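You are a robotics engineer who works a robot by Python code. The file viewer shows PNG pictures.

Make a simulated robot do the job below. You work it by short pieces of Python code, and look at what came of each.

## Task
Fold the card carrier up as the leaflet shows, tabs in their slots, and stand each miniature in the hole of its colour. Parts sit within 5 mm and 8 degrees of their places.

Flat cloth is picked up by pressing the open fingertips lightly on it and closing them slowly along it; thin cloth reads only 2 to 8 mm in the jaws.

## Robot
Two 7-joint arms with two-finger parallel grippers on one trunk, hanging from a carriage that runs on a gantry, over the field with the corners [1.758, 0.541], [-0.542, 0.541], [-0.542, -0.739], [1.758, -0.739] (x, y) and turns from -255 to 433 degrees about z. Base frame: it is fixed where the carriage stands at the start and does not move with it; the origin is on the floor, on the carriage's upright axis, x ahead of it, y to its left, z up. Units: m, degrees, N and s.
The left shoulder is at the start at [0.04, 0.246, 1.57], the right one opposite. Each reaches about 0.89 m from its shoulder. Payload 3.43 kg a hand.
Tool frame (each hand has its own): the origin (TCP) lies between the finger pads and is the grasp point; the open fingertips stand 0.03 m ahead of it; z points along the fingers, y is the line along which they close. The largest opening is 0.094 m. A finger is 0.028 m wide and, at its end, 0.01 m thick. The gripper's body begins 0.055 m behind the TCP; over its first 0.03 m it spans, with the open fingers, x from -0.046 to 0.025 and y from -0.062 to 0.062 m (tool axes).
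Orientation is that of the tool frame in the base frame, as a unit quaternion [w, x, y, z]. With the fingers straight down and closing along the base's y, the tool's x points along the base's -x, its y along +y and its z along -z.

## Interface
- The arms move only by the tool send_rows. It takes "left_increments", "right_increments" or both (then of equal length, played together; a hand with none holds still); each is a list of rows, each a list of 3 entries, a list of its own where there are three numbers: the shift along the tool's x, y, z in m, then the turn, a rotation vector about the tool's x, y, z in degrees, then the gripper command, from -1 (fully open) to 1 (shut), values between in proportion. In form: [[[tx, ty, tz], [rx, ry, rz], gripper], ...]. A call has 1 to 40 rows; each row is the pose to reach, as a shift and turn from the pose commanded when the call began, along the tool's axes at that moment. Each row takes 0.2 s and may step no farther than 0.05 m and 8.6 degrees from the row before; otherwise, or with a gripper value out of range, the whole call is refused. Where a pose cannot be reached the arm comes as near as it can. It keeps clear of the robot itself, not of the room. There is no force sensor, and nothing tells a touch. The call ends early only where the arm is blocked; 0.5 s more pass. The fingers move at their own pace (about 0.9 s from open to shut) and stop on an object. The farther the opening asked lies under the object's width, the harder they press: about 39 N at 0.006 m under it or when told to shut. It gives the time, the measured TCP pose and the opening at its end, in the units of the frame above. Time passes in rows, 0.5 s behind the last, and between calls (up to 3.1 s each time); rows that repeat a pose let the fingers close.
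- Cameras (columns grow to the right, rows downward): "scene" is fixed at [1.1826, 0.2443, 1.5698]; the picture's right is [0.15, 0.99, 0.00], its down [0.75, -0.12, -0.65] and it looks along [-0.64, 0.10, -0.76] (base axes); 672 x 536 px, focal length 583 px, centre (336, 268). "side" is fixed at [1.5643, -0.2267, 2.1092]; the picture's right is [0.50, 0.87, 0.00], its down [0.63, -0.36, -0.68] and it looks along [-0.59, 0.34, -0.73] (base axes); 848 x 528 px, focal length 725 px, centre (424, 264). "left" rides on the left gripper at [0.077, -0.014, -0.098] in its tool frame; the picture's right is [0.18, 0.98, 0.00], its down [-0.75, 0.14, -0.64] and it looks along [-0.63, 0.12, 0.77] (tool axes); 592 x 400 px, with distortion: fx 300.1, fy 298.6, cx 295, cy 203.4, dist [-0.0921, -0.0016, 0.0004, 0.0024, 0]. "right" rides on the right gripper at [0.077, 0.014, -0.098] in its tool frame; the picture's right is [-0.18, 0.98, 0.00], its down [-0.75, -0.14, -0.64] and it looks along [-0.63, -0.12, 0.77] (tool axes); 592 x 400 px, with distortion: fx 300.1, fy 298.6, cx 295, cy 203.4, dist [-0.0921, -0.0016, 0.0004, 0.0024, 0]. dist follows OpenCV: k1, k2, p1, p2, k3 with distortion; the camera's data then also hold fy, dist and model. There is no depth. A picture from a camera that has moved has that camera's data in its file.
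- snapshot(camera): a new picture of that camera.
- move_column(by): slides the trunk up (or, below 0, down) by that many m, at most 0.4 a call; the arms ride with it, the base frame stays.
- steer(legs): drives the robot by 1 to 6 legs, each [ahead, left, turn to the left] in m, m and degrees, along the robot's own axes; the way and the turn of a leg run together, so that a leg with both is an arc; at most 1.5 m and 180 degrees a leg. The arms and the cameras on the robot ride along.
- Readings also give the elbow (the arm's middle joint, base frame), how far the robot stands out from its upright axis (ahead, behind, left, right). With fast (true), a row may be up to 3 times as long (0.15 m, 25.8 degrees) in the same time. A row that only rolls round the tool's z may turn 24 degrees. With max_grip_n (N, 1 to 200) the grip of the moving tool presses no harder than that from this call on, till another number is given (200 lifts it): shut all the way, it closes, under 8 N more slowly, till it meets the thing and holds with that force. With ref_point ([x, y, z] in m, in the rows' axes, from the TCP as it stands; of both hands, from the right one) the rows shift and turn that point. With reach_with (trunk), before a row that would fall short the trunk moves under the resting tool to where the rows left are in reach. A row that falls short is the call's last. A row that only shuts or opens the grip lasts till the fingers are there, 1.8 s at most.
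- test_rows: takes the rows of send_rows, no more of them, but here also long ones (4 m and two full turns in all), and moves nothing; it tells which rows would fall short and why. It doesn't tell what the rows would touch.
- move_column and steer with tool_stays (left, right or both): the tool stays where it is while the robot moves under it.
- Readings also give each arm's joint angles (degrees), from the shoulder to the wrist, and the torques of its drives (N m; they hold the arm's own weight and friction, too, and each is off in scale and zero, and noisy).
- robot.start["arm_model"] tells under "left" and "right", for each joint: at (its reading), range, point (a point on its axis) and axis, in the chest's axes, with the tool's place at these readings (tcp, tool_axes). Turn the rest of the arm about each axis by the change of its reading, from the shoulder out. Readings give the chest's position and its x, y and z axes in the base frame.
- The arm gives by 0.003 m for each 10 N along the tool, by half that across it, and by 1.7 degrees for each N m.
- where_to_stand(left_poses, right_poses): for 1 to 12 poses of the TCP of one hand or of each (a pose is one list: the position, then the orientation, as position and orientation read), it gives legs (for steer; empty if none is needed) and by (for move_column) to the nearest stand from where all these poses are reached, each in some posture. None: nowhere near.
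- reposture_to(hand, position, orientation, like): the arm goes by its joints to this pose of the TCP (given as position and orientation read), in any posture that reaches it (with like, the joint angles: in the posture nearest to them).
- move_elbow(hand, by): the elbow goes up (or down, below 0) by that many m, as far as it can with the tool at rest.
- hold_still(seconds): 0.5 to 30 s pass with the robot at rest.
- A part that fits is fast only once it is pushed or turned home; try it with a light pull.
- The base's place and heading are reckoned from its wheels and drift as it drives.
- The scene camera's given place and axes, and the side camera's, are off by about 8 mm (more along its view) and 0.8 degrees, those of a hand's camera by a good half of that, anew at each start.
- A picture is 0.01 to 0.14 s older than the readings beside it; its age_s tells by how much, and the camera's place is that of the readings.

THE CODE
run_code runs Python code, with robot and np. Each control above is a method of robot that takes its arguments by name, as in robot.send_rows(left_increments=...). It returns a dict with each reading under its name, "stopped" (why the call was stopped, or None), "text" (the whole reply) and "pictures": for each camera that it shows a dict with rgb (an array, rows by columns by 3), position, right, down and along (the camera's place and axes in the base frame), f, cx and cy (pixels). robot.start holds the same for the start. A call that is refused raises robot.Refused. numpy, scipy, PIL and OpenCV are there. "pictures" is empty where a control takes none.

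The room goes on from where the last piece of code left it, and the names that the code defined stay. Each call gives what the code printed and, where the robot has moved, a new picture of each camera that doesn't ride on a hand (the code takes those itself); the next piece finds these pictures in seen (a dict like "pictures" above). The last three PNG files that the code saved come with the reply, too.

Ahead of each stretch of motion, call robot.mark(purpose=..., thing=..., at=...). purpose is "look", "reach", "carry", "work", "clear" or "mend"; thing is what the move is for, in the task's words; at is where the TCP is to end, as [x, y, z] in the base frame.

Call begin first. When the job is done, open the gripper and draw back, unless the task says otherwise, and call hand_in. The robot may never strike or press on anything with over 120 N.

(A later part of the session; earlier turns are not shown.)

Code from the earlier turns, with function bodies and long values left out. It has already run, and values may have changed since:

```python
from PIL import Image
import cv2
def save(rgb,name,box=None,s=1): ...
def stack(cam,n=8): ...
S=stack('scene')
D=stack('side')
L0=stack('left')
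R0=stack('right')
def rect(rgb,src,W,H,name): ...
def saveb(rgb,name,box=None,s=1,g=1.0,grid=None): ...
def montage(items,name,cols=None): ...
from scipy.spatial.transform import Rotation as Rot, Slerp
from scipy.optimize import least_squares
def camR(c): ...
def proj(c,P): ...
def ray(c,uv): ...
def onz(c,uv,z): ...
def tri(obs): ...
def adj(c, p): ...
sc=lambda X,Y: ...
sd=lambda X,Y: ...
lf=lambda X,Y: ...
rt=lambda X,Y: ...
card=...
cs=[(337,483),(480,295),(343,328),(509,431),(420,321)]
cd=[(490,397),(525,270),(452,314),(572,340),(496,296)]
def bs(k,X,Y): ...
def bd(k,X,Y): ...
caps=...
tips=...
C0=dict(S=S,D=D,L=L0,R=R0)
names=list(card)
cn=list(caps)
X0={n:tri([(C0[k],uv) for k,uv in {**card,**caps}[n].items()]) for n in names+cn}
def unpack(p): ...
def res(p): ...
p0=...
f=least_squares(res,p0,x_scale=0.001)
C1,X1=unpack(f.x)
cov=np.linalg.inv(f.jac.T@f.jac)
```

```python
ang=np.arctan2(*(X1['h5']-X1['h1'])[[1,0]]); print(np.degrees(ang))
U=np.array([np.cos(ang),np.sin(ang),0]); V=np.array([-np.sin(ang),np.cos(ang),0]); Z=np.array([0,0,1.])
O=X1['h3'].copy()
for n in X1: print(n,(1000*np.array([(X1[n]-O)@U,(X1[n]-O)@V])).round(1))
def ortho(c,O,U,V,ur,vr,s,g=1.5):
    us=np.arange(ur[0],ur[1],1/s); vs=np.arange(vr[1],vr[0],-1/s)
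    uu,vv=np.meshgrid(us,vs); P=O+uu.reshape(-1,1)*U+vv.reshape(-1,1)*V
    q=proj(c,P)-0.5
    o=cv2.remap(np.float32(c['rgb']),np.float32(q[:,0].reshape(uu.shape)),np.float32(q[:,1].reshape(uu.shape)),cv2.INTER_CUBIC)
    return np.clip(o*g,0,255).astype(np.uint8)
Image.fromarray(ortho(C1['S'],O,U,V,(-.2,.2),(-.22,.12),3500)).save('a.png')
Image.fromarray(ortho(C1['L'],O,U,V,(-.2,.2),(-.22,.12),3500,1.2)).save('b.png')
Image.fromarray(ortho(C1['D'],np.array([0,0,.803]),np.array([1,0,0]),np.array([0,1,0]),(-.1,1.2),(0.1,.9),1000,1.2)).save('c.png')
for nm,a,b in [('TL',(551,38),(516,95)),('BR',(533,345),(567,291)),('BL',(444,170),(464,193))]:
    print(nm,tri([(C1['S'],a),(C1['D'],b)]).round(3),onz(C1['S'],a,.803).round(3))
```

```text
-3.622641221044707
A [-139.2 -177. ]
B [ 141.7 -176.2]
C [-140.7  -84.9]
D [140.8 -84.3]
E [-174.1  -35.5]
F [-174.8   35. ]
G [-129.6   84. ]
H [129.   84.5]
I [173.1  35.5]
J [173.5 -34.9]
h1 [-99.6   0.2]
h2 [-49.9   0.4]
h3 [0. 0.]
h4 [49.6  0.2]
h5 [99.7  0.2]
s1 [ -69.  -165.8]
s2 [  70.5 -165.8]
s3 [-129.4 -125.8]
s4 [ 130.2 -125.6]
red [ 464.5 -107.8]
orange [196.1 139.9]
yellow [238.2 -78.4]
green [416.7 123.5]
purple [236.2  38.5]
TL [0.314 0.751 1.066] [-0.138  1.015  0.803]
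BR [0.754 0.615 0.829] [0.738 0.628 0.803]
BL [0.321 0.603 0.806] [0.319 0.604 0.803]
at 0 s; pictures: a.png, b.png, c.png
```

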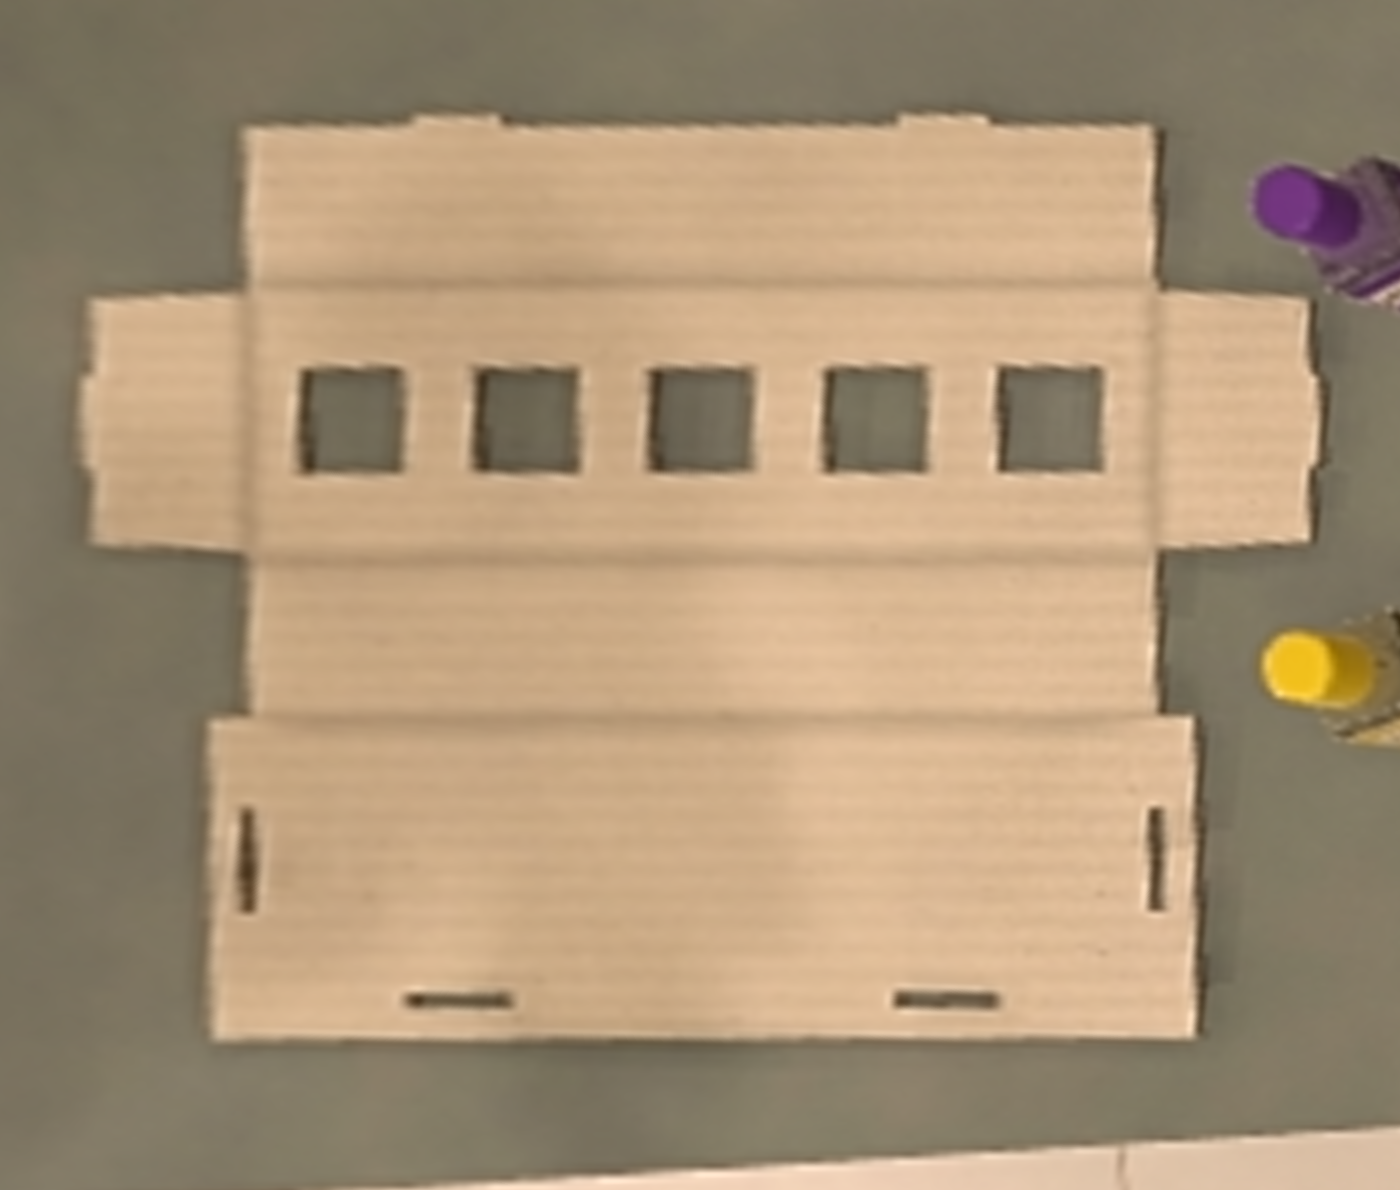

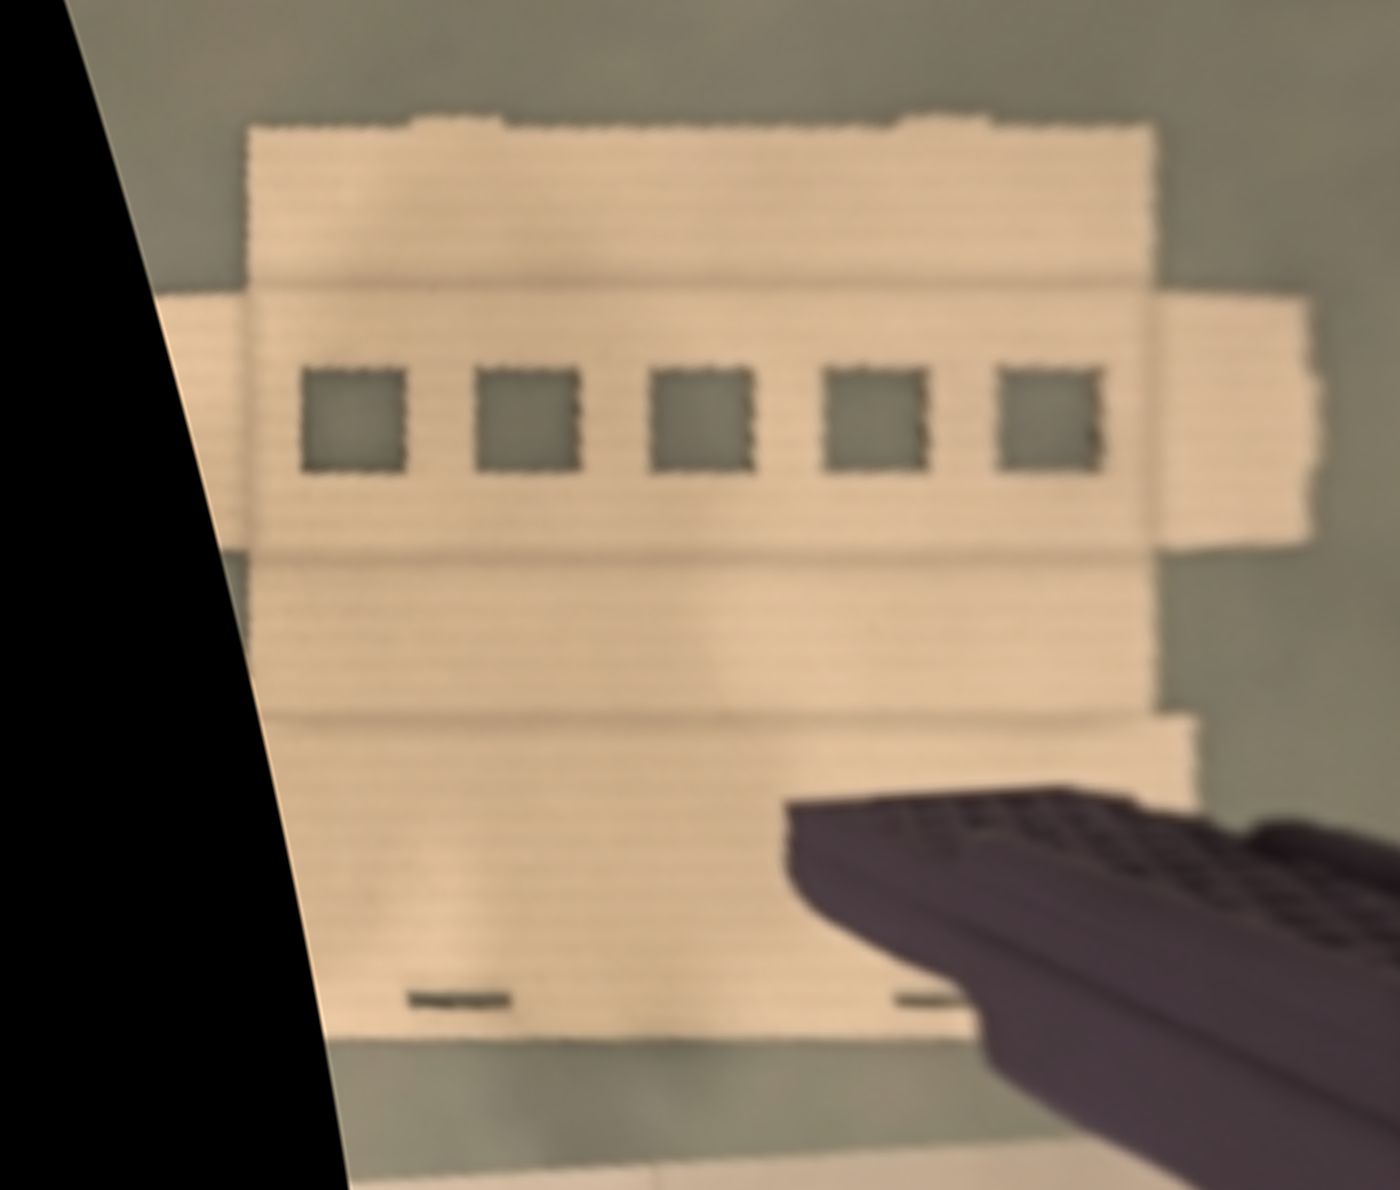

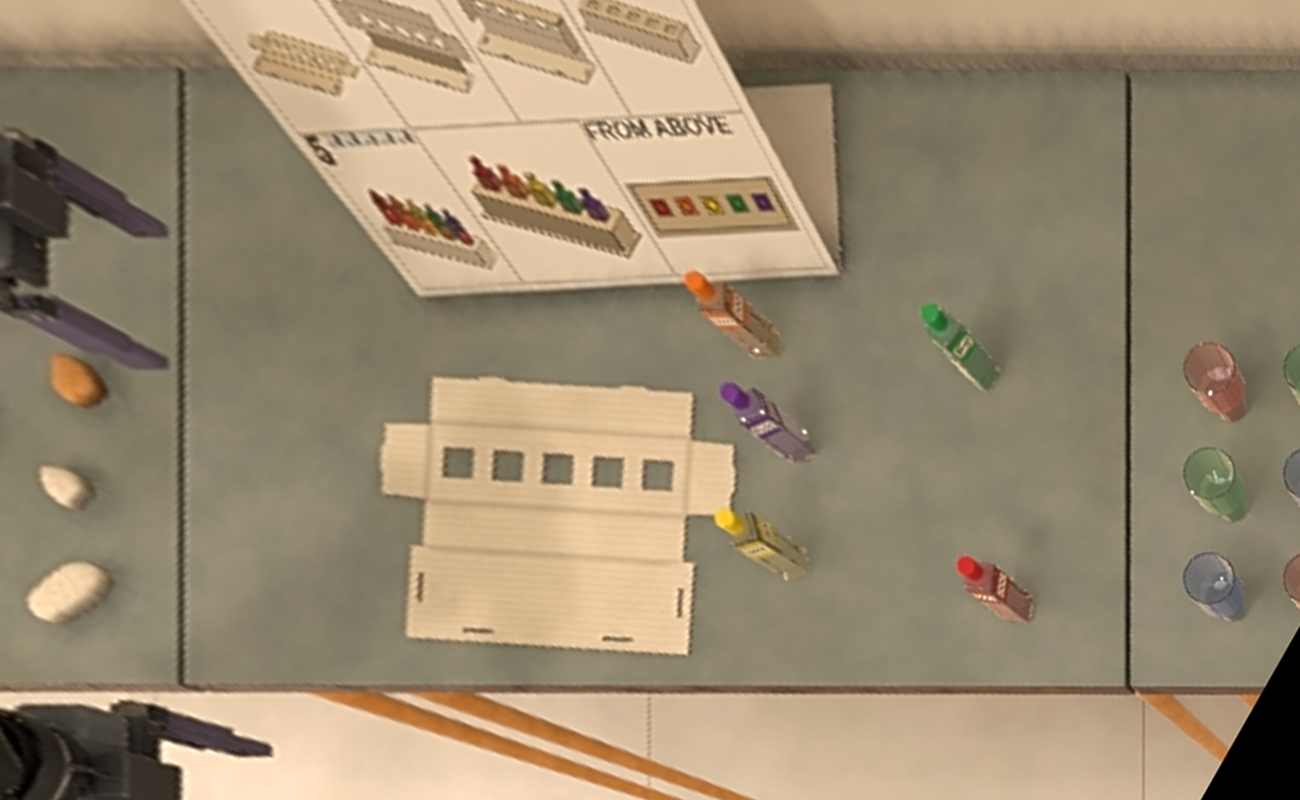

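```python
def q2R(q): return Rot.from_quat([q[1],q[2],q[3],q[0]]).as_matrix()
def R2q(R):
    q=Rot.from_matrix(R).as_quat(); return [q[3],q[0],q[1],q[2]]
st=robot.start
pl=np.array(st['left_position']); Rl=q2R(st['left_orientation'])
pr=np.array(st['right_position']); Rr=q2R(st['right_orientation'])
ims=[]
for c,p,R in [(L0,pl,Rl),(R0,pr,Rr)]:
    for s in (-1,1):
        o=ortho(c,p+R[:,1]*s*0.047,R[:,0],R[:,2],(-.03,.03),(-.04,.045),6000,2.2).copy()
        for k in range(-30,31,10): cv2.line(o,(int((k+30)*6),0),(int((k+30)*6),8),(255,0,0),1)
        for k in range(-40,46,10): cv2.line(o,(0,int((45-k)*6)),(8,int((45-k)*6)),(255,0,0),1)
        ims.append(o)
Image.fromarray(np.hstack(ims)).save('a.png')
montage([(S['rgb'],(0,0,150,140),5,1.8),(D['rgb'],(160,90,310,245),5,1.5)],'b.png',2)
```

```text
at 0 s; pictures: a.png, b.png
```

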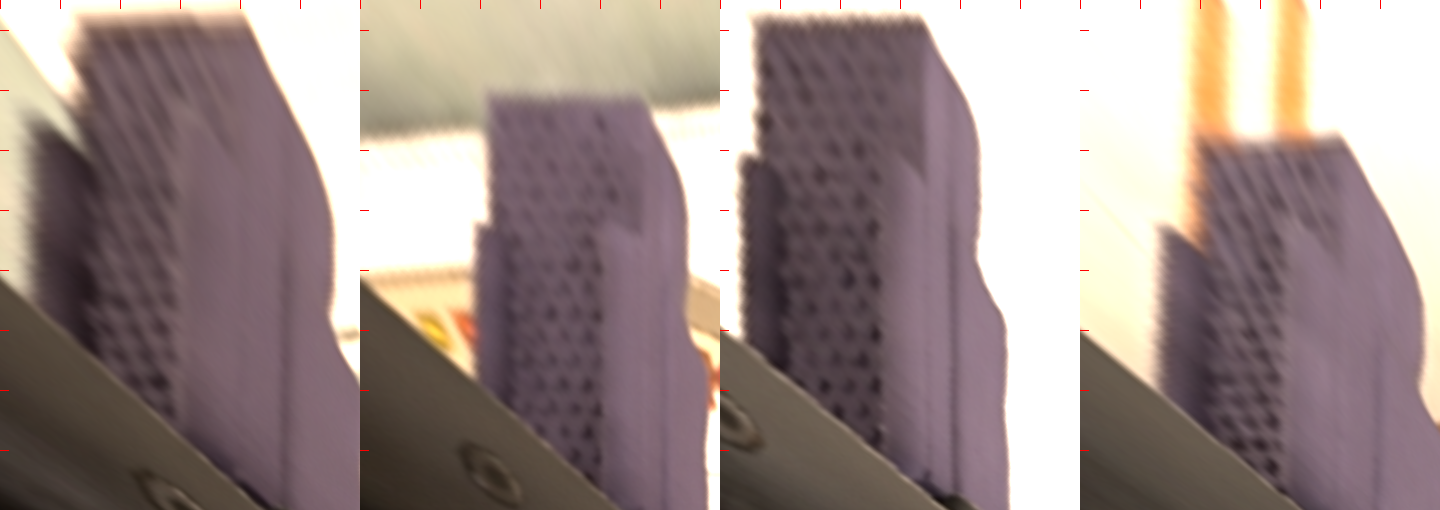

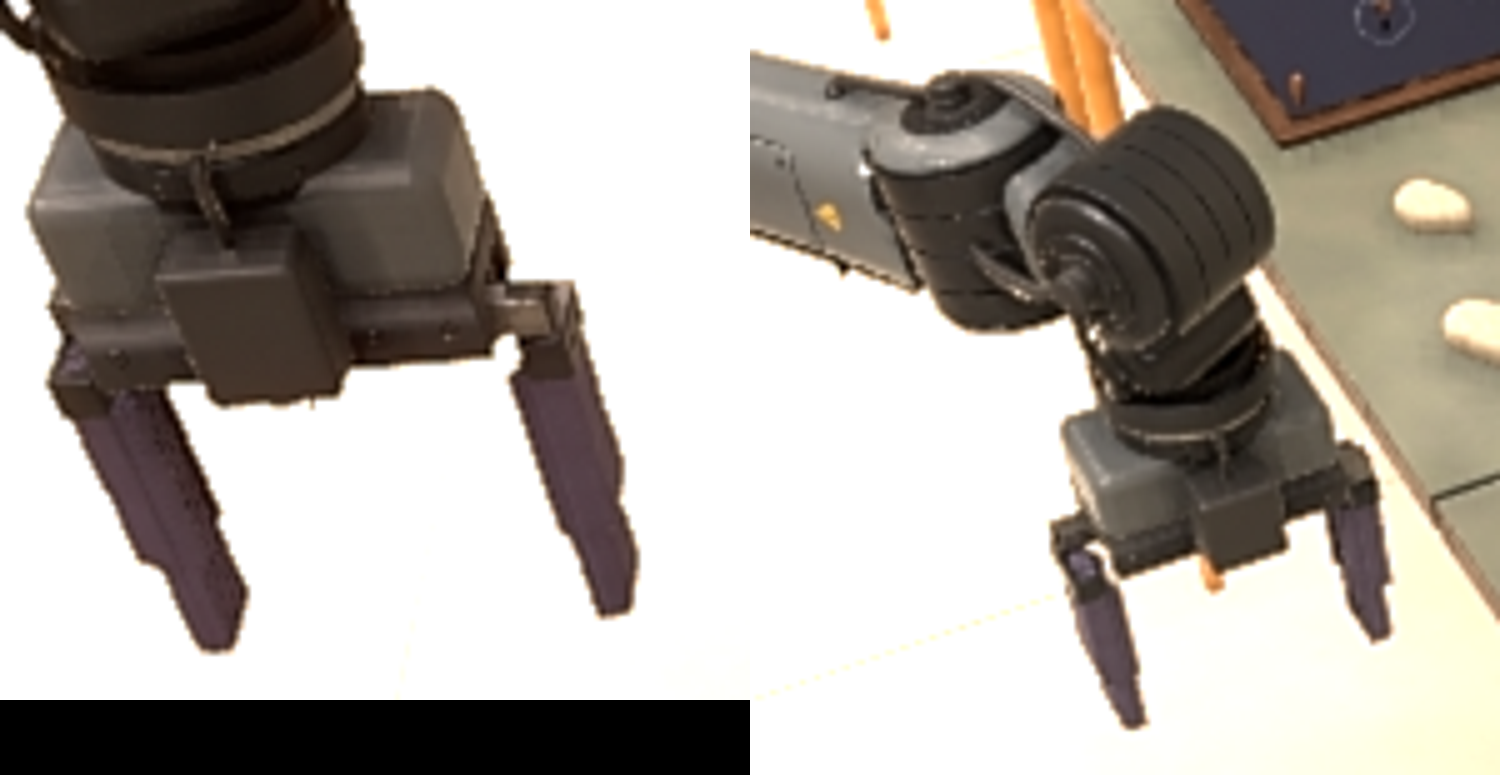

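```python
AM=robot.start['arm_model']
def fk(hand,q,full=False):
    m=AM[hand]; R=np.eye(3); t=np.zeros(3); pts=[]; axs=[]
    for i in range(7):
        p=np.array(m['point'][i]); a=np.array(m['axis'][i]); a=a/np.linalg.norm(a)
        pts.append(R@p+t); axs.append(R@a)
        Ri=Rot.from_rotvec(a*np.radians(q[i]-m['at'][i])).as_matrix()
        t=t+R@(p-Ri@p); R=R@Ri
    P=R@np.array(m['tcp'])+t; Rt=R@np.array(m['tool_axes']).T
    return (P,Rt,np.array(pts),np.array(axs)) if full else (P,Rt)
def ik(hand,P,R,q0,wn=0.02,qn=None):
    rg=np.array(AM[hand]['range']); qn=np.array(q0 if qn is None else qn,float)
    def r(q):
        p,Rt=fk(hand,q)
        mid=rg.mean(1); half=(rg[:,1]-rg[:,0])/2
        return np.r_[(p-P)*1000,np.degrees(Rot.from_matrix(Rt@R.T).as_rotvec())*3,wn*(q-qn)*np.array([.3,1,.5,.3,.5,.3,.1]),0.5*((q-mid)/half)**8]
    f=least_squares(r,np.clip(q0,rg[:,0]+1,rg[:,1]-1),bounds=(rg[:,0],rg[:,1]))
    return f.x,np.linalg.norm(f.fun[:6])
def Rz(d): return Rot.from_euler('z',d,degrees=True).as_matrix()
def Rax(a,d): return Rot.from_rotvec(np.array(a,float)/np.linalg.norm(a)*np.radians(d)).as_matrix()
def frame(z,x):
    z=np.array(z,float); z/=np.linalg.norm(z); x=np.array(x,float); x=x-z*(x@z); x/=np.linalg.norm(x); return np.c_[x,np.cross(z,x),z]
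def W(u,v,h): return np.r_[O[:2],0]+U*u/1000+V*v/1000+Z*(ZT+h/1000)
ZT=0.803
def chain(hand,poses,stand,q0=None):
    x,y,hd,zc=stand; Rc=Rz(hd); c=np.array([x,y,zc]); q=np.array(AM[hand]['at'] if q0 is None else q0,float)
    for nm,P,R in poses:
        q,e=ik(hand,Rc.T@(P-c),Rc.T@R,q,qn=AM[hand]['at']); pts=fk(hand,q,True)[2]
        if nm: print(hand,nm,q.round(0),'err %.1f'%e,'elbow',(Rc@pts[3]+c).round(2))
def liftpose(th,tilt=0):
    c1=W(0,-85.5,1.5); Rr=Rax(U,th); R=Rax(U,-tilt)@frame(-Z,V); P=W(0,0,0)-R[:,2]*0.03
    return c1+Rr@(P-c1),Rr@R
for stand in [(0.40,-0.15,90,1.40),(0.30,-0.10,70,1.40),(0.5,-0.2,90,1.35)]:
    print(stand)
    for sg in (1,-1):
        ps=[(None,W(0,0,150),Rz(sg*a)@frame(-Z,-V)) for a in (0,60,120)]+[(str(t),)+liftpose(t) for t in (0,30,60,90,105)]
        chain('right',ps,stand)
```

```text
(0.4, -0.15, 90, 1.4)
right 0 [  38.   -9.  -18.   35.  -14.  -73. -143.] err 0.0 elbow [0.58 0.12 1.16]
right 30 [  18.    6.  -43.   76.   11.  -65. -143.] err 0.0 elbow [0.66 0.02 1.09]
right 60 [   6.    7.  -52.   82.   48.  -31. -165.] err 0.0 elbow [ 0.66 -0.06  1.06]
right 90 [  -4.   -2.  -46.   66.   53.   19. -163.] err 0.0 elbow [ 0.61 -0.11  1.06]
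right 105 [  -3.  -13.  -30.   46.   50.   53. -160.] err 0.0 elbow [ 0.55 -0.1   1.07]
right 0 [ 40. -19.  -4.  28.  31. -67. 170.] err 0.0 elbow [0.54 0.12 1.17]
right 30 [ 10. -15. -20.  73.  38. -53. 165.] err 0.0 elbow [ 0.55 -0.02  1.09]
right 60 [ -9. -16. -20.  85.  29. -15. 167.] err 0.0 elbow [ 0.54 -0.13  1.08]
right 90 [-15. -18. -13.  73.  13.  32. 167.] err 0.0 elbow [ 0.54 -0.16  1.08]
right 105 [-10. -19.  -5.  57.   0.  58. 160.] err 0.0 elbow [ 0.53 -0.13  1.08]
(0.3, -0.1, 70, 1.4)
right 0 [  42.  -17.  -26.   25.  -17.  -68. -151.] err 0.0 elbow [0.52 0.11 1.18]
right 30 [  18.    3.  -45.   76.   -0.  -61. -149.] err 0.0 elbow [ 0.58 -0.02  1.08]
right 60 [   5.   10.  -54.   87.   30.  -28. -165.] err 0.0 elbow [ 0.59 -0.11  1.06]
right 90 [  -5.    6.  -50.   73.   37.   20. -166.] err 0.0 elbow [ 0.55 -0.16  1.06]
right 105 [  -4.   -2.  -44.   56.   40.   48. -161.] err 0.0 elbow [ 0.51 -0.14  1.06]
right 0 [ 40. -23. -15.  24.  19. -68. 172.] err 0.3 elbow [0.49 0.11 1.18]
right 30 [  8. -15. -25.  74.  26. -55. 163.] err 0.0 elbow [ 0.47 -0.04  1.08]
right 60 [-12. -13. -21.  88.  11. -19. 163.] err 0.0 elbow [ 0.45 -0.15  1.07]
right 90 [-17. -12. -14.  77.  -7.  26. 162.] err 0.0 elbow [ 0.45 -0.18  1.08]
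right 105 [-12. -11. -12.  61. -15.  51. 158.] err 0.0 elbow [ 0.47 -0.16  1.07]
(0.5, -0.2, 90, 1.35)
right 0 [  55.  -22.  -15.   10.    0.  -63. -151.] err 21.6 elbow [0.61 0.11 1.19]
right 30 [  34.   -4.  -51.   60.    2.  -68. -128.] err 0.0 elbow [0.7  0.05 1.08]
right 60 [  24.   -2.  -69.   68.   54.  -45. -156.] err 0.0 elbow [ 0.7  -0.01  1.05]
right 90 [  10.  -13.  -58.   52.   63.    8. -160.] err 0.0 elbow [ 0.64 -0.09  1.03]
right 105 [   5.  -23.  -31.   41.   47.   49. -170.] err 4.3 elbow [ 0.6  -0.11  1.05]
right 0 [ 60. -23.  13.   2.  25. -53. 172.] err 37.5 elbow [0.62 0.13 1.22]
right 30 [ 59. -23.  12.   2.  22. -42. 172.] err 81.0 elbow [0.62 0.13 1.22]
right 60 [ 30. -23.  62.   2. -50.  34.  91.] err 100.7 elbow [0.64 0.02 1.08]
right 90 [ 24. -23.  45.   2. -68.  50.  84.] err 34.3 elbow [ 0.63 -0.01  1.07]
right 105 [ 23. -23.  26.   4. -64.  68.  91.] err 0.0 elbow [ 0.63 -0.01  1.07]
at 0 s; pictures: none, as the robot has not moved
```

```python
def rel(P0,R0,P,R,g):
    return [[float(v) for v in R0.T@(P-P0)],[float(v) for v in Rot.from_matrix(R0.T@R).as_rotvec(degrees=True)],float(np.clip(g,-1,1))]
def gw(w): return 1-2*w/94.1   # opening in mm -> command
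def seg(a,b,n=None,dp=0.035,dr=7.0,ease=False):
    (P0,R0,g0),(P1,R1,g1)=a,b
    rv=Rot.from_matrix(R0.T@R1).as_rotvec()
    k=1.5 if ease else 1
    n=n or max(1,int(np.ceil(k*max(np.linalg.norm(P1-P0)/dp,np.degrees(np.linalg.norm(rv))/dr))))
    out=[]
    for i in range(1,n+1):
        s=i/n
        if ease: s=s*s*(3-2*s)
        out.append((P0+(P1-P0)*s,R0@Rot.from_rotvec(rv*s).as_matrix(),g0+(g1-g0)*s))
    return out
CMD={'left':(pl,Rl,-1),'right':(pr,Rr,-1)}
def vtest(hand,poses,stand):
    x,y,hd,zc=stand; Rc=Rz(hd); c=np.array([x,y,zc]); c0=np.array(robot.start['chest position'])
    P0,R0,_=CMD[hand]
    rows=[rel(P0,R0,Rc.T@(P-c)+c0,Rc.T@R,-1) for P,R in poses]
    return robot.test_rows(**{hand+'_increments':rows})
stand=(0.40,-0.15,90,1.40)
ps=[(W(0,-100,150),Rz(70)@frame(-Z,-V)),(W(0,-50,120),Rz(130)@frame(-Z,-V))]+[liftpose(t) for t in range(0,111,10)]
r=vtest('right',ps,stand); print(r)
```

```text
{'stopped': None, 'text': "right hand would fall short: row 1, 2, 3, 4, 5, 6, 7, 8, 9, 10, 11, 12, 13, 14 (row 1: the arm would meet the robot's body; short by 0.042 m and 40.0 degrees; the last pose is in reach with the trunk moved by -0.05 m; with reach_with the robot looks for a place from which the rows are in reach)", 'right hand would fall short': "row 1, 2, 3, 4, 5, 6, 7, 8, 9, 10, 11, 12, 13, 14 (row 1: the arm would meet the robot's body; short by 0.042 m and 40.0 degrees; the last pose is in reach with the trunk moved by -0.05 m; with reach_with the robot looks for a place from which the rows are in reach)", 'pictures': {}}
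at 0 s; pictures: scene, side
```

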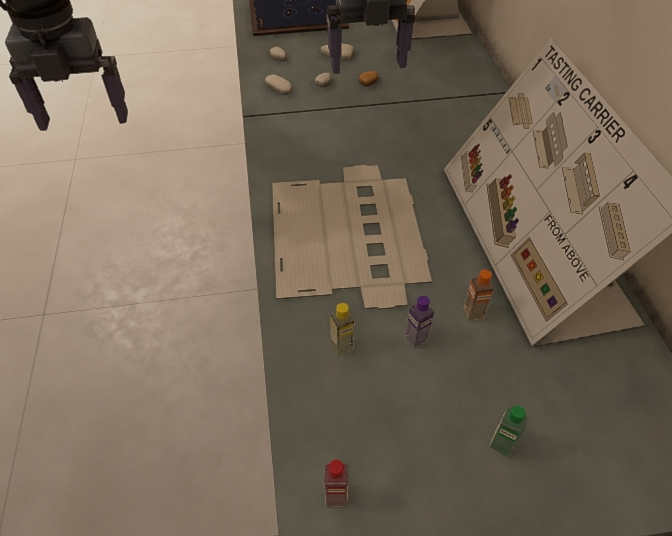

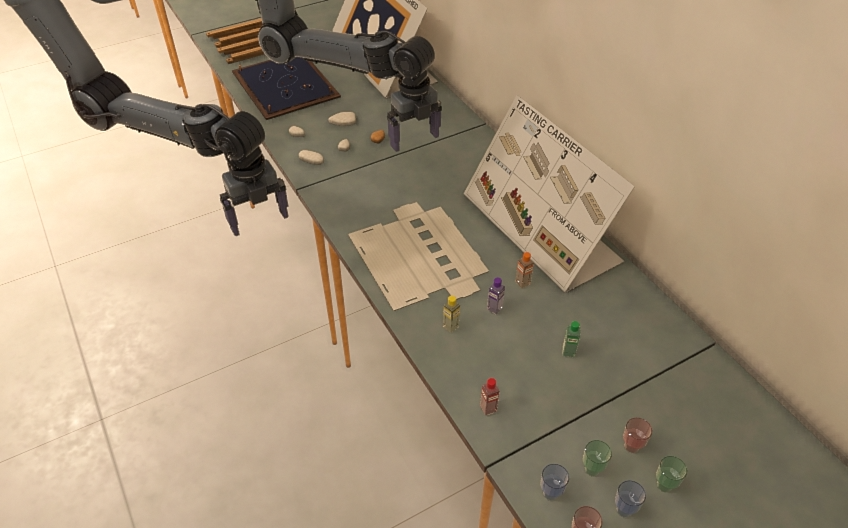

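```python
def tt(r): return r['text'][:230]
for stand in [(0.40,-0.12,90,1.42),(0.40,-0.08,90,1.45),(0.30,-0.08,70,1.42),(0.25,-0.02,55,1.42),(0.45,-0.06,90,1.45)]:
    print(stand)
    ps=[(W(0,-100,100),Rz(stand[2]-90)@frame(-Z,-V)),(W(0,-80,90),Rz(70)@frame(-Z,-V)),(W(0,-50,80),Rz(130)@frame(-Z,-V))]+[liftpose(t) for t in range(0,111,10)]
    r=vtest('right',ps,stand); print(tt(r))
    chain('right',[(None,)+p for p in ps[:3]]+[(str(t),)+liftpose(t) for t in (0,45,90,105)],stand)
```

```text
(0.4, -0.12, 90, 1.42)
right hand would fall short: row 12, 13, 14, 15 (row 12: joint 3, 5 at its end (1 is at the shoulder); short by 0.011 m and 5.0 degrees; the last pose is in reach with the trunk moved by -0.1 m; with reach_with the robot looks for
right 0 [  31.   -8.  -20.   43.  -13.  -74. -143.] err 0.0 elbow [0.59 0.12 1.15]
right 45 [   9.    9.  -52.   83.   39.  -48. -159.] err 0.0 elbow [ 0.67 -0.01  1.09]
right 90 [  -7.   -4.  -44.   64.   53.   24. -162.] err 0.0 elbow [ 0.6  -0.1   1.08]
right 105 [  -5.  -15.  -25.   43.   47.   60. -162.] err 0.0 elbow [ 0.54 -0.08  1.1 ]
(0.4, -0.08, 90, 1.45)
right hand would fall short: row 14, 15 (row 14: the arm would meet the robot's body; short by 0.011 m and 7.0 degrees; the last pose is in reach with the trunk moved by -0.1 m; with reach_with the robot looks for a place from whi
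right 0 [  24.   -6.  -22.   49.  -12.  -73. -142.] err 0.0 elbow [0.6  0.12 1.16]
right 45 [   3.    8.  -52.   82.   42.  -43. -161.] err 0.0 elbow [ 0.67 -0.    1.11]
right 90 [ -10.   -6.  -41.   58.   54.   32. -160.] err 0.0 elbow [ 0.59 -0.07  1.12]
right 105 [  -6.  -18.  -16.   36.   39.   71. -166.] err 0.0 elbow [ 0.53 -0.04  1.13]
(0.3, -0.08, 70, 1.42)
right hand would fall short: row 4, 5, 6, 7, 8, 9, 10, 11, 12, 13, 14, 15 (row 4: the arm would meet the robot's body; short by 0.004 m and 18.0 degrees; another posture of the arm reaches the last pose; with reach_with the robot 
right 0 [  37.  -14.  -28.   30.  -18.  -69. -149.] err 0.0 elbow [0.53 0.11 1.18]
right 45 [   9.    9.  -53.   84.   20.  -44. -159.] err 0.0 elbow [ 0.6  -0.07  1.09]
right 90 [  -6.    6.  -50.   71.   37.   24. -165.] err 0.0 elbow [ 0.55 -0.15  1.08]
right 105 [  -5.   -3.  -42.   51.   39.   53. -160.] err 0.0 elbow [ 0.51 -0.12  1.08]
(0.25, -0.02, 55, 1.42)
right hand would fall short: row 4, 5, 6, 7, 8, 9 (row 4: the arm would meet the robot's body; short by 0.008 m and 39.0 degrees; another posture of the arm reaches the last pose; with reach_with the robot looks for a place from w
right 0 [  35.  -18.  -36.   32.  -22.  -69. -152.] err 0.0 elbow [0.49 0.11 1.18]
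right 45 [   8.   10.  -55.   87.    9.  -42. -161.] err 0.0 elbow [ 0.54 -0.09  1.09]
right 90 [  -6.   12.  -54.   75.   26.   25. -166.] err 0.0 elbow [ 0.5  -0.17  1.08]
right 105 [  -5.    5.  -51.   57.   31.   52. -160.] err 0.0 elbow [ 0.47 -0.14  1.08]
(0.45, -0.06, 90, 1.45)
right hand would fall short: row 13, 14, 15 (row 13: the arm would meet the robot's body; short by 0.007 m and 5.0 degrees; the last pose is in reach with the trunk moved by -0.15 m; with reach_with the robot looks for a place fro
right 0 [  24.   -9.  -28.   48.  -11.  -73. -137.] err 0.0 elbow [0.63 0.14 1.16]
right 45 [   6.    4.  -61.   78.   49.  -44. -159.] err 0.0 elbow [0.69 0.03 1.11]
right 90 [  -9.  -14.  -43.   49.   58.   36. -159.] err 0.0 elbow [ 0.6  -0.05  1.13]
right 105 [  -5.  -23.  -13.   30.   36.   77. -172.] err 3.0 elbow [ 0.56 -0.02  1.14]
at 0 s; pictures: scene, side
```

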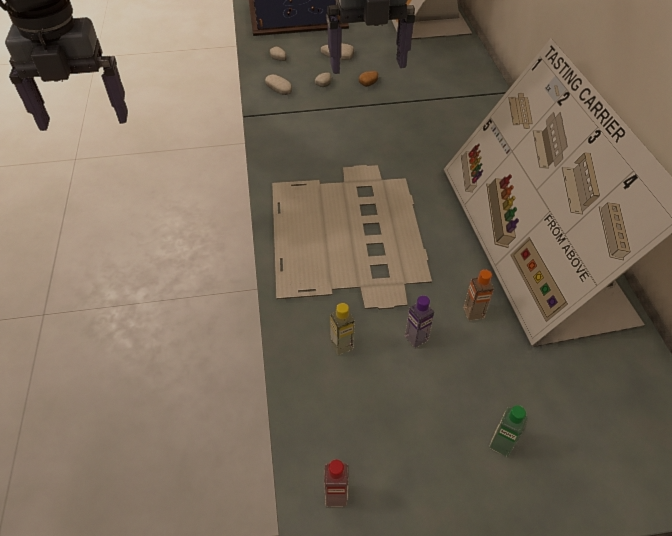

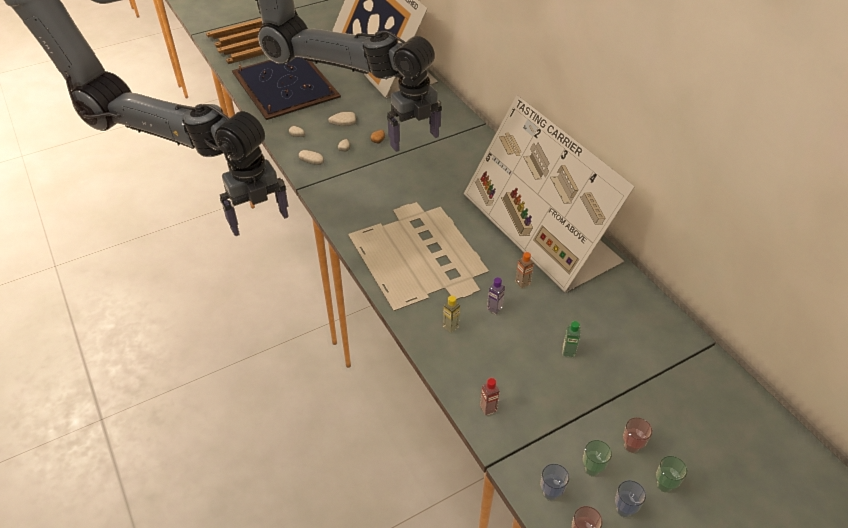

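```python
import itertools
for x,y,hd,zc in [(x,y,90,zc) for x in (0.35,0.42,0.48) for y in (-0.13,-0.08,-0.03) for zc in (1.40,1.34)]:
    stand=(x,y,hd,zc)
    ps=[(W(0,-60,60),Rz(stand[2]-90)@frame(-Z,-V)),(W(0,-60,60),Rz(70)@frame(-Z,-V)),(W(0,-50,60),Rz(130)@frame(-Z,-V))]+[liftpose(t) for t in range(0,111,10)]
    r=vtest('right',ps,stand); print(stand,r['text'][:170])
```

```text
(0.35, -0.13, 90, 1.4) right hand would fall short: row 15 (row 15: the arm would meet the robot's body; short by 0.004 m and 3.0 degrees; another posture of the arm reaches the last pose; with
(0.35, -0.13, 90, 1.34) right hand would fall short: row 11 (row 11: joint 3 at its end (1 is at the shoulder); short by 0.006 m and 4.0 degrees; another posture of the arm reaches the last pose
(0.35, -0.08, 90, 1.4) every row is in reach
(0.35, -0.08, 90, 1.34) right hand would fall short: row 2, 3, 4, 5, 6, 7, 8, 9, 10, 11, 12, 13, 14, 15 (row 2: the arm would meet the robot's body; short by 0.0 m and 46.0 degrees; another post
(0.35, -0.03, 90, 1.4) right hand would fall short: row 10, 11, 12, 13, 14, 15 (row 10: joint 3, 5 at its end (1 is at the shoulder); short by 0.007 m and 4.0 degrees; another posture of the ar
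(0.35, -0.03, 90, 1.34) right hand would fall short: row 2, 3, 4, 5, 6, 7, 8, 9, 10, 11, 12, 13, 14, 15 (row 2: the arm would meet the robot's body; short by 0.0 m and 51.0 degrees; another post
(0.42, -0.13, 90, 1.4) right hand would fall short: row 13, 14, 15 (row 13: the arm would meet the robot's body; short by 0.01 m and 7.0 degrees; the last pose is in reach with the trunk moved 
(0.42, -0.13, 90, 1.34) right hand would fall short: row 13, 14, 15 (row 13: the arm would meet the robot's body; short by 0.013 m and 11.0 degrees; another posture of the arm reaches the last p
(0.42, -0.08, 90, 1.4) right hand would fall short: row 12, 13, 14, 15 (row 12: the arm would meet the robot's body; short by 0.006 m and 3.0 degrees; the last pose is in reach with the trunk m
(0.42, -0.08, 90, 1.34) right hand would fall short: row 2, 3, 4, 5, 6, 7, 8, 9, 10, 11, 12, 13, 14, 15 (row 2: the arm would meet the robot's body; short by 0.0 m and 24.0 degrees; another post
(0.42, -0.03, 90, 1.4) right hand would fall short: row 12, 13, 14, 15 (row 12: the arm would meet the robot's body; short by 0.014 m and 11.0 degrees; the last pose is in reach with the trunk 
(0.42, -0.03, 90, 1.34) right hand would fall short: row 2, 3, 4, 5, 6, 7, 8, 9, 10, 11, 12, 13, 14, 15 (row 2: the arm would meet the robot's body; short by 0.0 m and 38.0 degrees; another post
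(0.48, -0.13, 90, 1.4) right hand would fall short: row 1, 2, 3, 4, 13, 14, 15 (row 1: the arm would meet the robot's body; short by 0.066 m and 3.0 degrees; the last pose is in reach with the 
(0.48, -0.13, 90, 1.34) right hand would fall short: row 1, 2, 3, 4, 13, 14, 15 (row 1: the arm would meet the robot's body; short by 0.031 m and 3.0 degrees; the last pose is in reach with the 
(0.48, -0.08, 90, 1.4) right hand would fall short: row 13, 14, 15 (row 13: the arm would meet the robot's body; short by 0.013 m and 11.0 degrees; the last pose is in reach with the trunk move
(0.48, -0.08, 90, 1.34) right hand would fall short: row 4, 13, 14, 15 (row 4: the arm would meet the robot's body; short by 0.058 m and 50.0 degrees; the last pose is in reach with the trunk mo
(0.48, -0.03, 90, 1.4) right hand would fall short: row 12, 13, 14, 15 (row 12: the arm would meet the robot's body; short by 0.008 m and 5.0 degrees; the last pose is in reach with the trunk m
(0.48, -0.03, 90, 1.34) right hand would fall short: row 2, 3, 4, 5, 6, 7, 8, 9, 10, 11, 12, 13, 14, 15 (row 2: the arm would meet the robot's body; short by 0.0 m and 23.0 degrees; the last pos
at 0 s; pictures: scene, side
```

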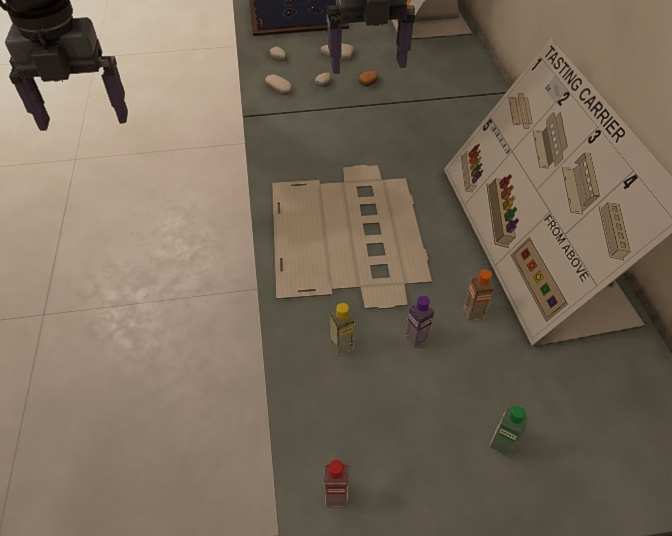

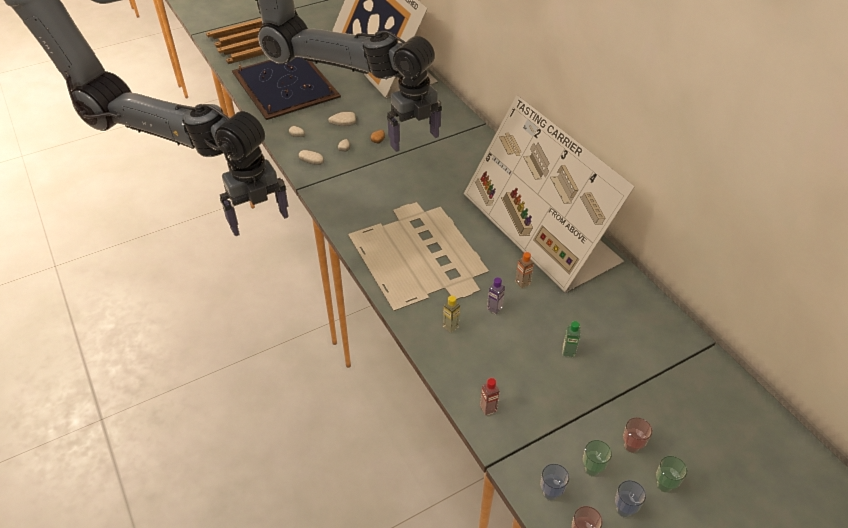

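```python
def vtest2(pl_,pr_,stand):
    x,y,hd,zc=stand; Rc=Rz(hd); c=np.array([x,y,zc]); c0=np.array(robot.start['chest position'])
    kw={}
    for hand,poses in (('left',pl_),('right',pr_)):
        P0,R0,_=CMD[hand]
        kw[hand+'_increments']=[rel(P0,R0,Rc.T@(P-c)+c0,Rc.T@R,-1) for P,R in poses]
    return robot.test_rows(**kw)
def tip(P,R): return P-R[:,2]*0.03,R
def dirw(u,v,h): return U*u+V*v+Z*h
import time
t0=time.time()
for hd,(x,y) in [(0,(0.12,0.27)),(15,(0.12,0.2)),(30,(0.12,0.12)),(30,(0.16,0.16)),(45,(0.16,0.05)),(45,(0.2,0.1)),(60,(0.2,0.0)),(60,(0.25,0.03))]:
  for zc in (1.45,1.38):
    stand=(x,y,hd,zc)
    ps=[(W(0,-60,100),Rz(hd-90)@frame(-Z,-V)),(W(0,-50,60),Rz(-130)@frame(-Z,-V))]+[liftpose(t) for t in range(0,111,10)]
    r=vtest('right',ps,stand); print(stand,r['text'][:150])
    chain('right',[(None,)+p for p in ps[:2]]+[(str(t),)+liftpose(t) for t in (0,95)],stand)
print(time.time()-t0)
```

```text
(0.12, 0.27, 0, 1.45) right hand would fall short: row 2, 3, 4, 5, 14 (row 2: the arm would meet the robot's body; short by 0.032 m and 31.0 degrees; the last pose is in re
right 0 [ 15. -19. -51.  50.  -1. -74. 148.] err 0.0 elbow [0.26 0.16 1.15]
right 95 [ 20.   9. -51.  36. -60.  52. 155.] err 0.0 elbow [ 0.29 -0.01  1.14]
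(0.12, 0.27, 0, 1.38) right hand would fall short: row 2, 3, 4, 5, 6, 7, 8, 9, 10, 11, 12, 13, 14 (row 2: the arm would meet the robot's body; short by 0.004 m and 4.0 degr
right 0 [ 12. -16. -52.  67.   3. -87. 145.] err 0.0 elbow [0.25 0.14 1.07]
right 95 [  5.   9. -22.  62. -72.  24. 158.] err 0.0 elbow [ 0.22 -0.02  1.05]
(0.12, 0.2, 15, 1.45) right hand would fall short: row 3, 4, 5 (row 3: the arm would meet the robot's body; short by 0.029 m and 25.0 degrees; another posture of the arm re
right 0 [ 18. -20. -44.  46.   2. -72. 154.] err 0.0 elbow [0.3  0.13 1.16]
right 95 [  6.   8. -27.  46. -60.  39. 151.] err 0.0 elbow [ 0.29 -0.04  1.12]
(0.12, 0.2, 15, 1.38) right hand would fall short: row 2, 3, 4, 5, 6, 7, 8, 9, 10, 11, 12, 13, 14 (row 2: the arm would meet the robot's body; short by 0.006 m and 8.0 degr
right 0 [ 15. -17. -46.  64.   7. -86. 150.] err 0.0 elbow [0.29 0.11 1.08]
right 95 [ -6.   5. -10.  71. -66.  20. 158.] err 0.0 elbow [ 0.22 -0.05  1.04]
(0.12, 0.12, 30, 1.45) right hand would fall short: row 2, 3, 4, 5 (row 2: the arm would meet the robot's body; short by 0.037 m and 62.0 degrees; another posture of the arm
right 0 [ 26. -21. -34.  36.   4. -69. 160.] err 0.0 elbow [0.35 0.13 1.18]
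right 95 [ -1.   5. -17.  53. -51.  37. 154.] err 0.0 elbow [ 0.31 -0.08  1.11]
(0.12, 0.12, 30, 1.38) right hand would fall short: row 2, 3, 4, 5, 6, 7, 8, 9, 10, 11, 12, 13, 14 (row 2: the arm would meet the robot's body; short by 0.018 m and 31.0 deg
right 0 [ 20. -18. -37.  57.  10. -84. 155.] err 0.0 elbow [0.33 0.1  1.09]
right 95 [-11.   1.  -6.  76. -55.  21. 159.] err 0.0 elbow [ 0.25 -0.1   1.04]
(0.16, 0.16, 30, 1.45) right hand would fall short: row 2, 3 (row 2: the arm would meet the robot's body; short by 0.002 m and 4.0 degrees; another posture of the arm reache
right 0 [ 13. -15. -40.  56.  12. -76. 154.] err 0.0 elbow [0.35 0.11 1.14]
right 95 [-10.   7. -15.  61. -53.  36. 152.] err 0.0 elbow [ 0.31 -0.08  1.11]
(0.16, 0.16, 30, 1.38) right hand would fall short: row 3 (row 3: the arm would meet the robot's body; short by 0.034 m and 29.0 degrees; another posture of the arm reaches 
right 0 [ 12. -12. -44.  72.  16. -88. 153.] err 0.0 elbow [0.35 0.09 1.06]
right 95 [-20.   3.  -5.  82. -56.  23. 158.] err 0.0 elbow [ 0.25 -0.09  1.05]
(0.16, 0.05, 45, 1.45) right hand would fall short: row 3, 4, 5, 6 (row 3: the arm would meet the robot's body; short by 0.058 m and 50.0 degrees; another posture of the arm
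right 0 [ 27. -20. -27.  36.  10. -68. 162.] err 0.0 elbow [0.39 0.11 1.18]
right 95 [ -9.   1. -11.  60. -39.  37. 156.] err 0.0 elbow [ 0.35 -0.11  1.11]
(0.16, 0.05, 45, 1.38) right hand would fall short: row 2, 3, 4 (row 2: the arm would meet the robot's body; short by 0.004 m and 9.0 degrees; another posture of the arm rea
right 0 [ 22. -17. -32.  57.  17. -84. 158.] err 0.0 elbow [0.38 0.09 1.09]
right 95 [-19.  -2.  -5.  82. -41.  24. 160.] err 0.0 elbow [ 0.3  -0.14  1.05]
(0.2, 0.1, 45, 1.45) right hand would fall short: row 3 (row 3: the arm would meet the robot's body; short by 0.058 m and 50.0 degrees; another posture of the arm reaches 
right 0 [ 13. -15. -35.  57.  19. -75. 158.] err 0.0 elbow [0.4  0.1  1.14]
right 95 [-18.   3. -11.  68. -40.  39. 154.] err 0.0 elbow [ 0.35 -0.11  1.12]
(0.2, 0.1, 45, 1.38) right hand would fall short: row 3 (row 3: the arm would meet the robot's body; short by 0.028 m and 25.0 degrees; another posture of the arm reaches 
right 0 [ 12. -11. -40.  72.  24. -88. 156.] err 0.0 elbow [0.41 0.08 1.06]
right 95 [-28.   0.  -6.  88. -41.  27. 158.] err 0.0 elbow [ 0.31 -0.14  1.07]
(0.2, 0.0, 60, 1.45) right hand would fall short: row 3, 4, 5, 6, 7, 8, 9, 10, 11, 12, 13, 14 (row 3: the arm would meet the robot's body; short by 0.057 m and 50.0 degree
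right 0 [ 25. -17. -20.  42.  18. -70. 161.] err 0.0 elbow [0.42 0.1  1.17]
right 95 [-16.  -3.  -6.  65. -29.  40. 158.] err 0.0 elbow [ 0.39 -0.13  1.12]
(0.2, 0.0, 60, 1.38) right hand would fall short: row 3 (row 3: the arm would meet the robot's body; short by 0.044 m and 38.0 degrees; another posture of the arm reaches 
right 0 [ 21. -13. -26.  61.  25. -85. 158.] err 0.0 elbow [0.42 0.08 1.08]
right 95 [-24.  -5.  -4.  86. -29.  28. 161.] err 0.0 elbow [ 0.35 -0.17  1.06]
(0.25, 0.03, 60, 1.45) right hand would fall short: row 3, 4 (row 3: the arm would meet the robot's body; short by 0.057 m and 50.0 degrees; another posture of the arm reach
right 0 [ 16. -16. -27.  53.  24. -74. 162.] err 0.0 elbow [0.45 0.1  1.15]
right 95 [-22.  -4. -10.  69. -25.  42. 157.] err 0.0 elbow [ 0.41 -0.13  1.12]
(0.25, 0.03, 60, 1.38) right hand would fall short: row 3 (row 3: the arm would meet the robot's body; short by 0.032 m and 28.0 degrees; another posture of the arm reaches 
right 0 [ 15. -12. -35.  69.  31. -87. 159.] err 0.0 elbow [0.46 0.08 1.07]
right 95 [-31.  -5.  -9.  88. -25.  31. 159.] err 0.0 elbow [ 0.38 -0.17  1.07]
26.741878509521484
at 0 s; pictures: scene, side
```

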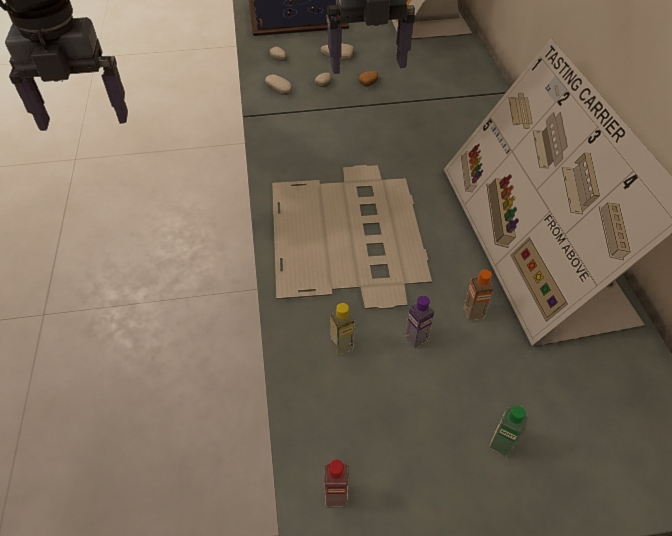

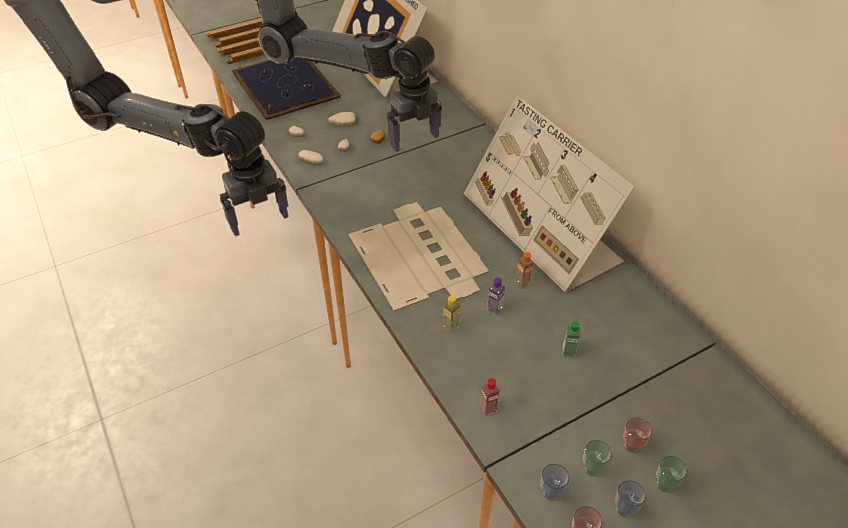

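```python
def liftpose(th,tilt=7,dv=0):
    c1=W(0,-85.5+dv,1.5); Rr=Rax(U,th); R=Rax(U,-tilt)@frame(-Z,-V); P=W(0,dv,1.7)-R[:,2]*0.03
    return c1+Rr@(P-c1),Rr@R
def holdpose(h=3,dv=0):
    z=dirw(.5,.3,-.81); R=frame(z,dirw(-.5,-.3,0)); return tip(W(-112,-135+dv,h+7),R)
for x,y,zc in [(0.42,-0.05,1.45),(0.42,-0.10,1.45),(0.42,-0.10,1.40),(0.46,-0.08,1.42),(0.38,-0.08,1.45),(0.42,-0.05,1.5)]:
    stand=(x,y,90,zc)
    ps=[(W(0,-60,100),frame(-Z,-V)),liftpose(0)]+[liftpose(t,dv=-25) for t in range(0,111,10)]
    pL=[holdpose(80,-25),holdpose(40,-25)]+[holdpose(3,-25)]*12
    r=vtest2(pL,ps,stand); print(stand,r['text'][:250])
    chain('right',[(None,)+p for p in ps[:2]]+[(str(t),)+liftpose(t) for t in (0,95)],stand)
    chain('left',[('hold',)+holdpose()],stand)
```

```text
(0.42, -0.05, 90, 1.45) left hand would fall short: row 1, 2, 3, 4, 5, 6, 7, 8, 9, 10, 11, 12, 13, 14 (row 1: the arm would meet the robot's body; short by 0.181 m and 38.0 degrees; another posture of the arm reaches the last pose; with reach_with the robot looks for a plac
right 0 [ 23. -11. -19.  48.  -4. -80.  29.] err 0.0 elbow [0.59 0.15 1.16]
right 95 [-22. -13. -26.  67.  32.  41.   0.] err 0.0 elbow [ 0.57 -0.1   1.14]
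left hold [-16.  -6.   7.  89. -49. -49. -27.] err 0.0 elbow [ 0.21 -0.07  1.12]
(0.42, -0.1, 90, 1.45) left hand would fall short: row 1, 2, 3, 4, 5, 6, 7, 8, 9, 10, 11, 12, 13, 14 (row 1: the arm would meet the robot's body; short by 0.178 m and 38.0 degrees; another posture of the arm reaches the last pose; with reach_with the robot looks for a plac
right 0 [ 41. -14. -14.  18.  -5. -68.  28.] err 0.0 elbow [0.57 0.18 1.22]
right 95 [-14. -14. -26.  62.  34.  37.   2.] err 0.0 elbow [ 0.57 -0.11  1.13]
left hold [ -8.  -8.  10.  82. -49. -52. -30.] err 0.0 elbow [ 0.22 -0.08  1.11]
(0.42, -0.1, 90, 1.4) left hand would fall short: row 1, 2, 3, 4, 5, 6, 7, 8, 9, 10, 11, 12, 13, 14 (row 1: the arm would meet the robot's body; short by 0.148 m and 32.0 degrees; another posture of the arm reaches the last pose; with reach_with the robot looks for a plac
right 0 [ 31. -12. -15.  44.  -4. -84.  27.] err 0.0 elbow [0.59 0.13 1.13]
right 95 [-20. -11. -29.  77.  32.  30.  -4.] err 0.0 elbow [ 0.58 -0.15  1.08]
left hold [ -9.  -6.   8.  92. -59. -55. -16.] err 0.0 elbow [ 0.2  -0.08  1.06]
(0.46, -0.08, 90, 1.42) left hand would fall short: row 1, 2, 3, 4, 5, 6, 7, 8, 9, 10, 11, 12, 13, 14 (row 1: the arm would meet the robot's body; short by 0.13 m and 32.0 degrees; another posture of the arm reaches the last pose; with reach_with the robot looks for a place
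right 0 [ 32. -15. -19.  38.  -8. -79.  35.] err 0.0 elbow [0.61 0.16 1.16]
right 95 [-17. -15. -33.  66.  39.  35.   1.] err 0.0 elbow [ 0.6  -0.11  1.1 ]
left hold [-11.  -3.  13.  90. -62. -51. -17.] err 0.0 elbow [ 0.23 -0.07  1.08]
(0.38, -0.08, 90, 1.45) left hand would fall short: row 1, 2, 3, 4, 5, 6, 7, 8, 9, 10, 11, 12, 13, 14 (row 1: the arm would meet the robot's body; short by 0.211 m and 40.0 degrees; another posture of the arm reaches the last pose; with reach_with the robot looks for a plac
right 0 [ 28.  -9. -14.  42.  -4. -78.  24.] err 0.0 elbow [0.56 0.14 1.17]
right 95 [-20. -10. -22.  70.  27.  37.  -0.] err 0.0 elbow [ 0.55 -0.13  1.13]
left hold [-12.  -8.   3.  85. -42. -50. -30.] err 0.0 elbow [ 0.18 -0.08  1.12]
(0.42, -0.05, 90, 1.5) left hand would fall short: row 1, 2, 3, 4, 5, 6, 7, 8, 9, 10, 11, 12, 13, 14 (row 1: the arm would meet the robot's body; short by 0.217 m and 44.0 degrees; another posture of the arm reaches the last pose; with reach_with the robot looks for a plac
right 0 [ 33. -13. -18.  23.  -6. -64.  31.] err 0.0 elbow [0.58 0.19 1.24]
right 95 [-14. -18. -17.  49.  28.  51.   1.] err 0.0 elbow [ 0.55 -0.06  1.18]
left hold [-13.  -8.  10.  78. -43. -44. -39.] err 0.0 elbow [ 0.21 -0.06  1.17]
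at 0 s; pictures: scene, side
```

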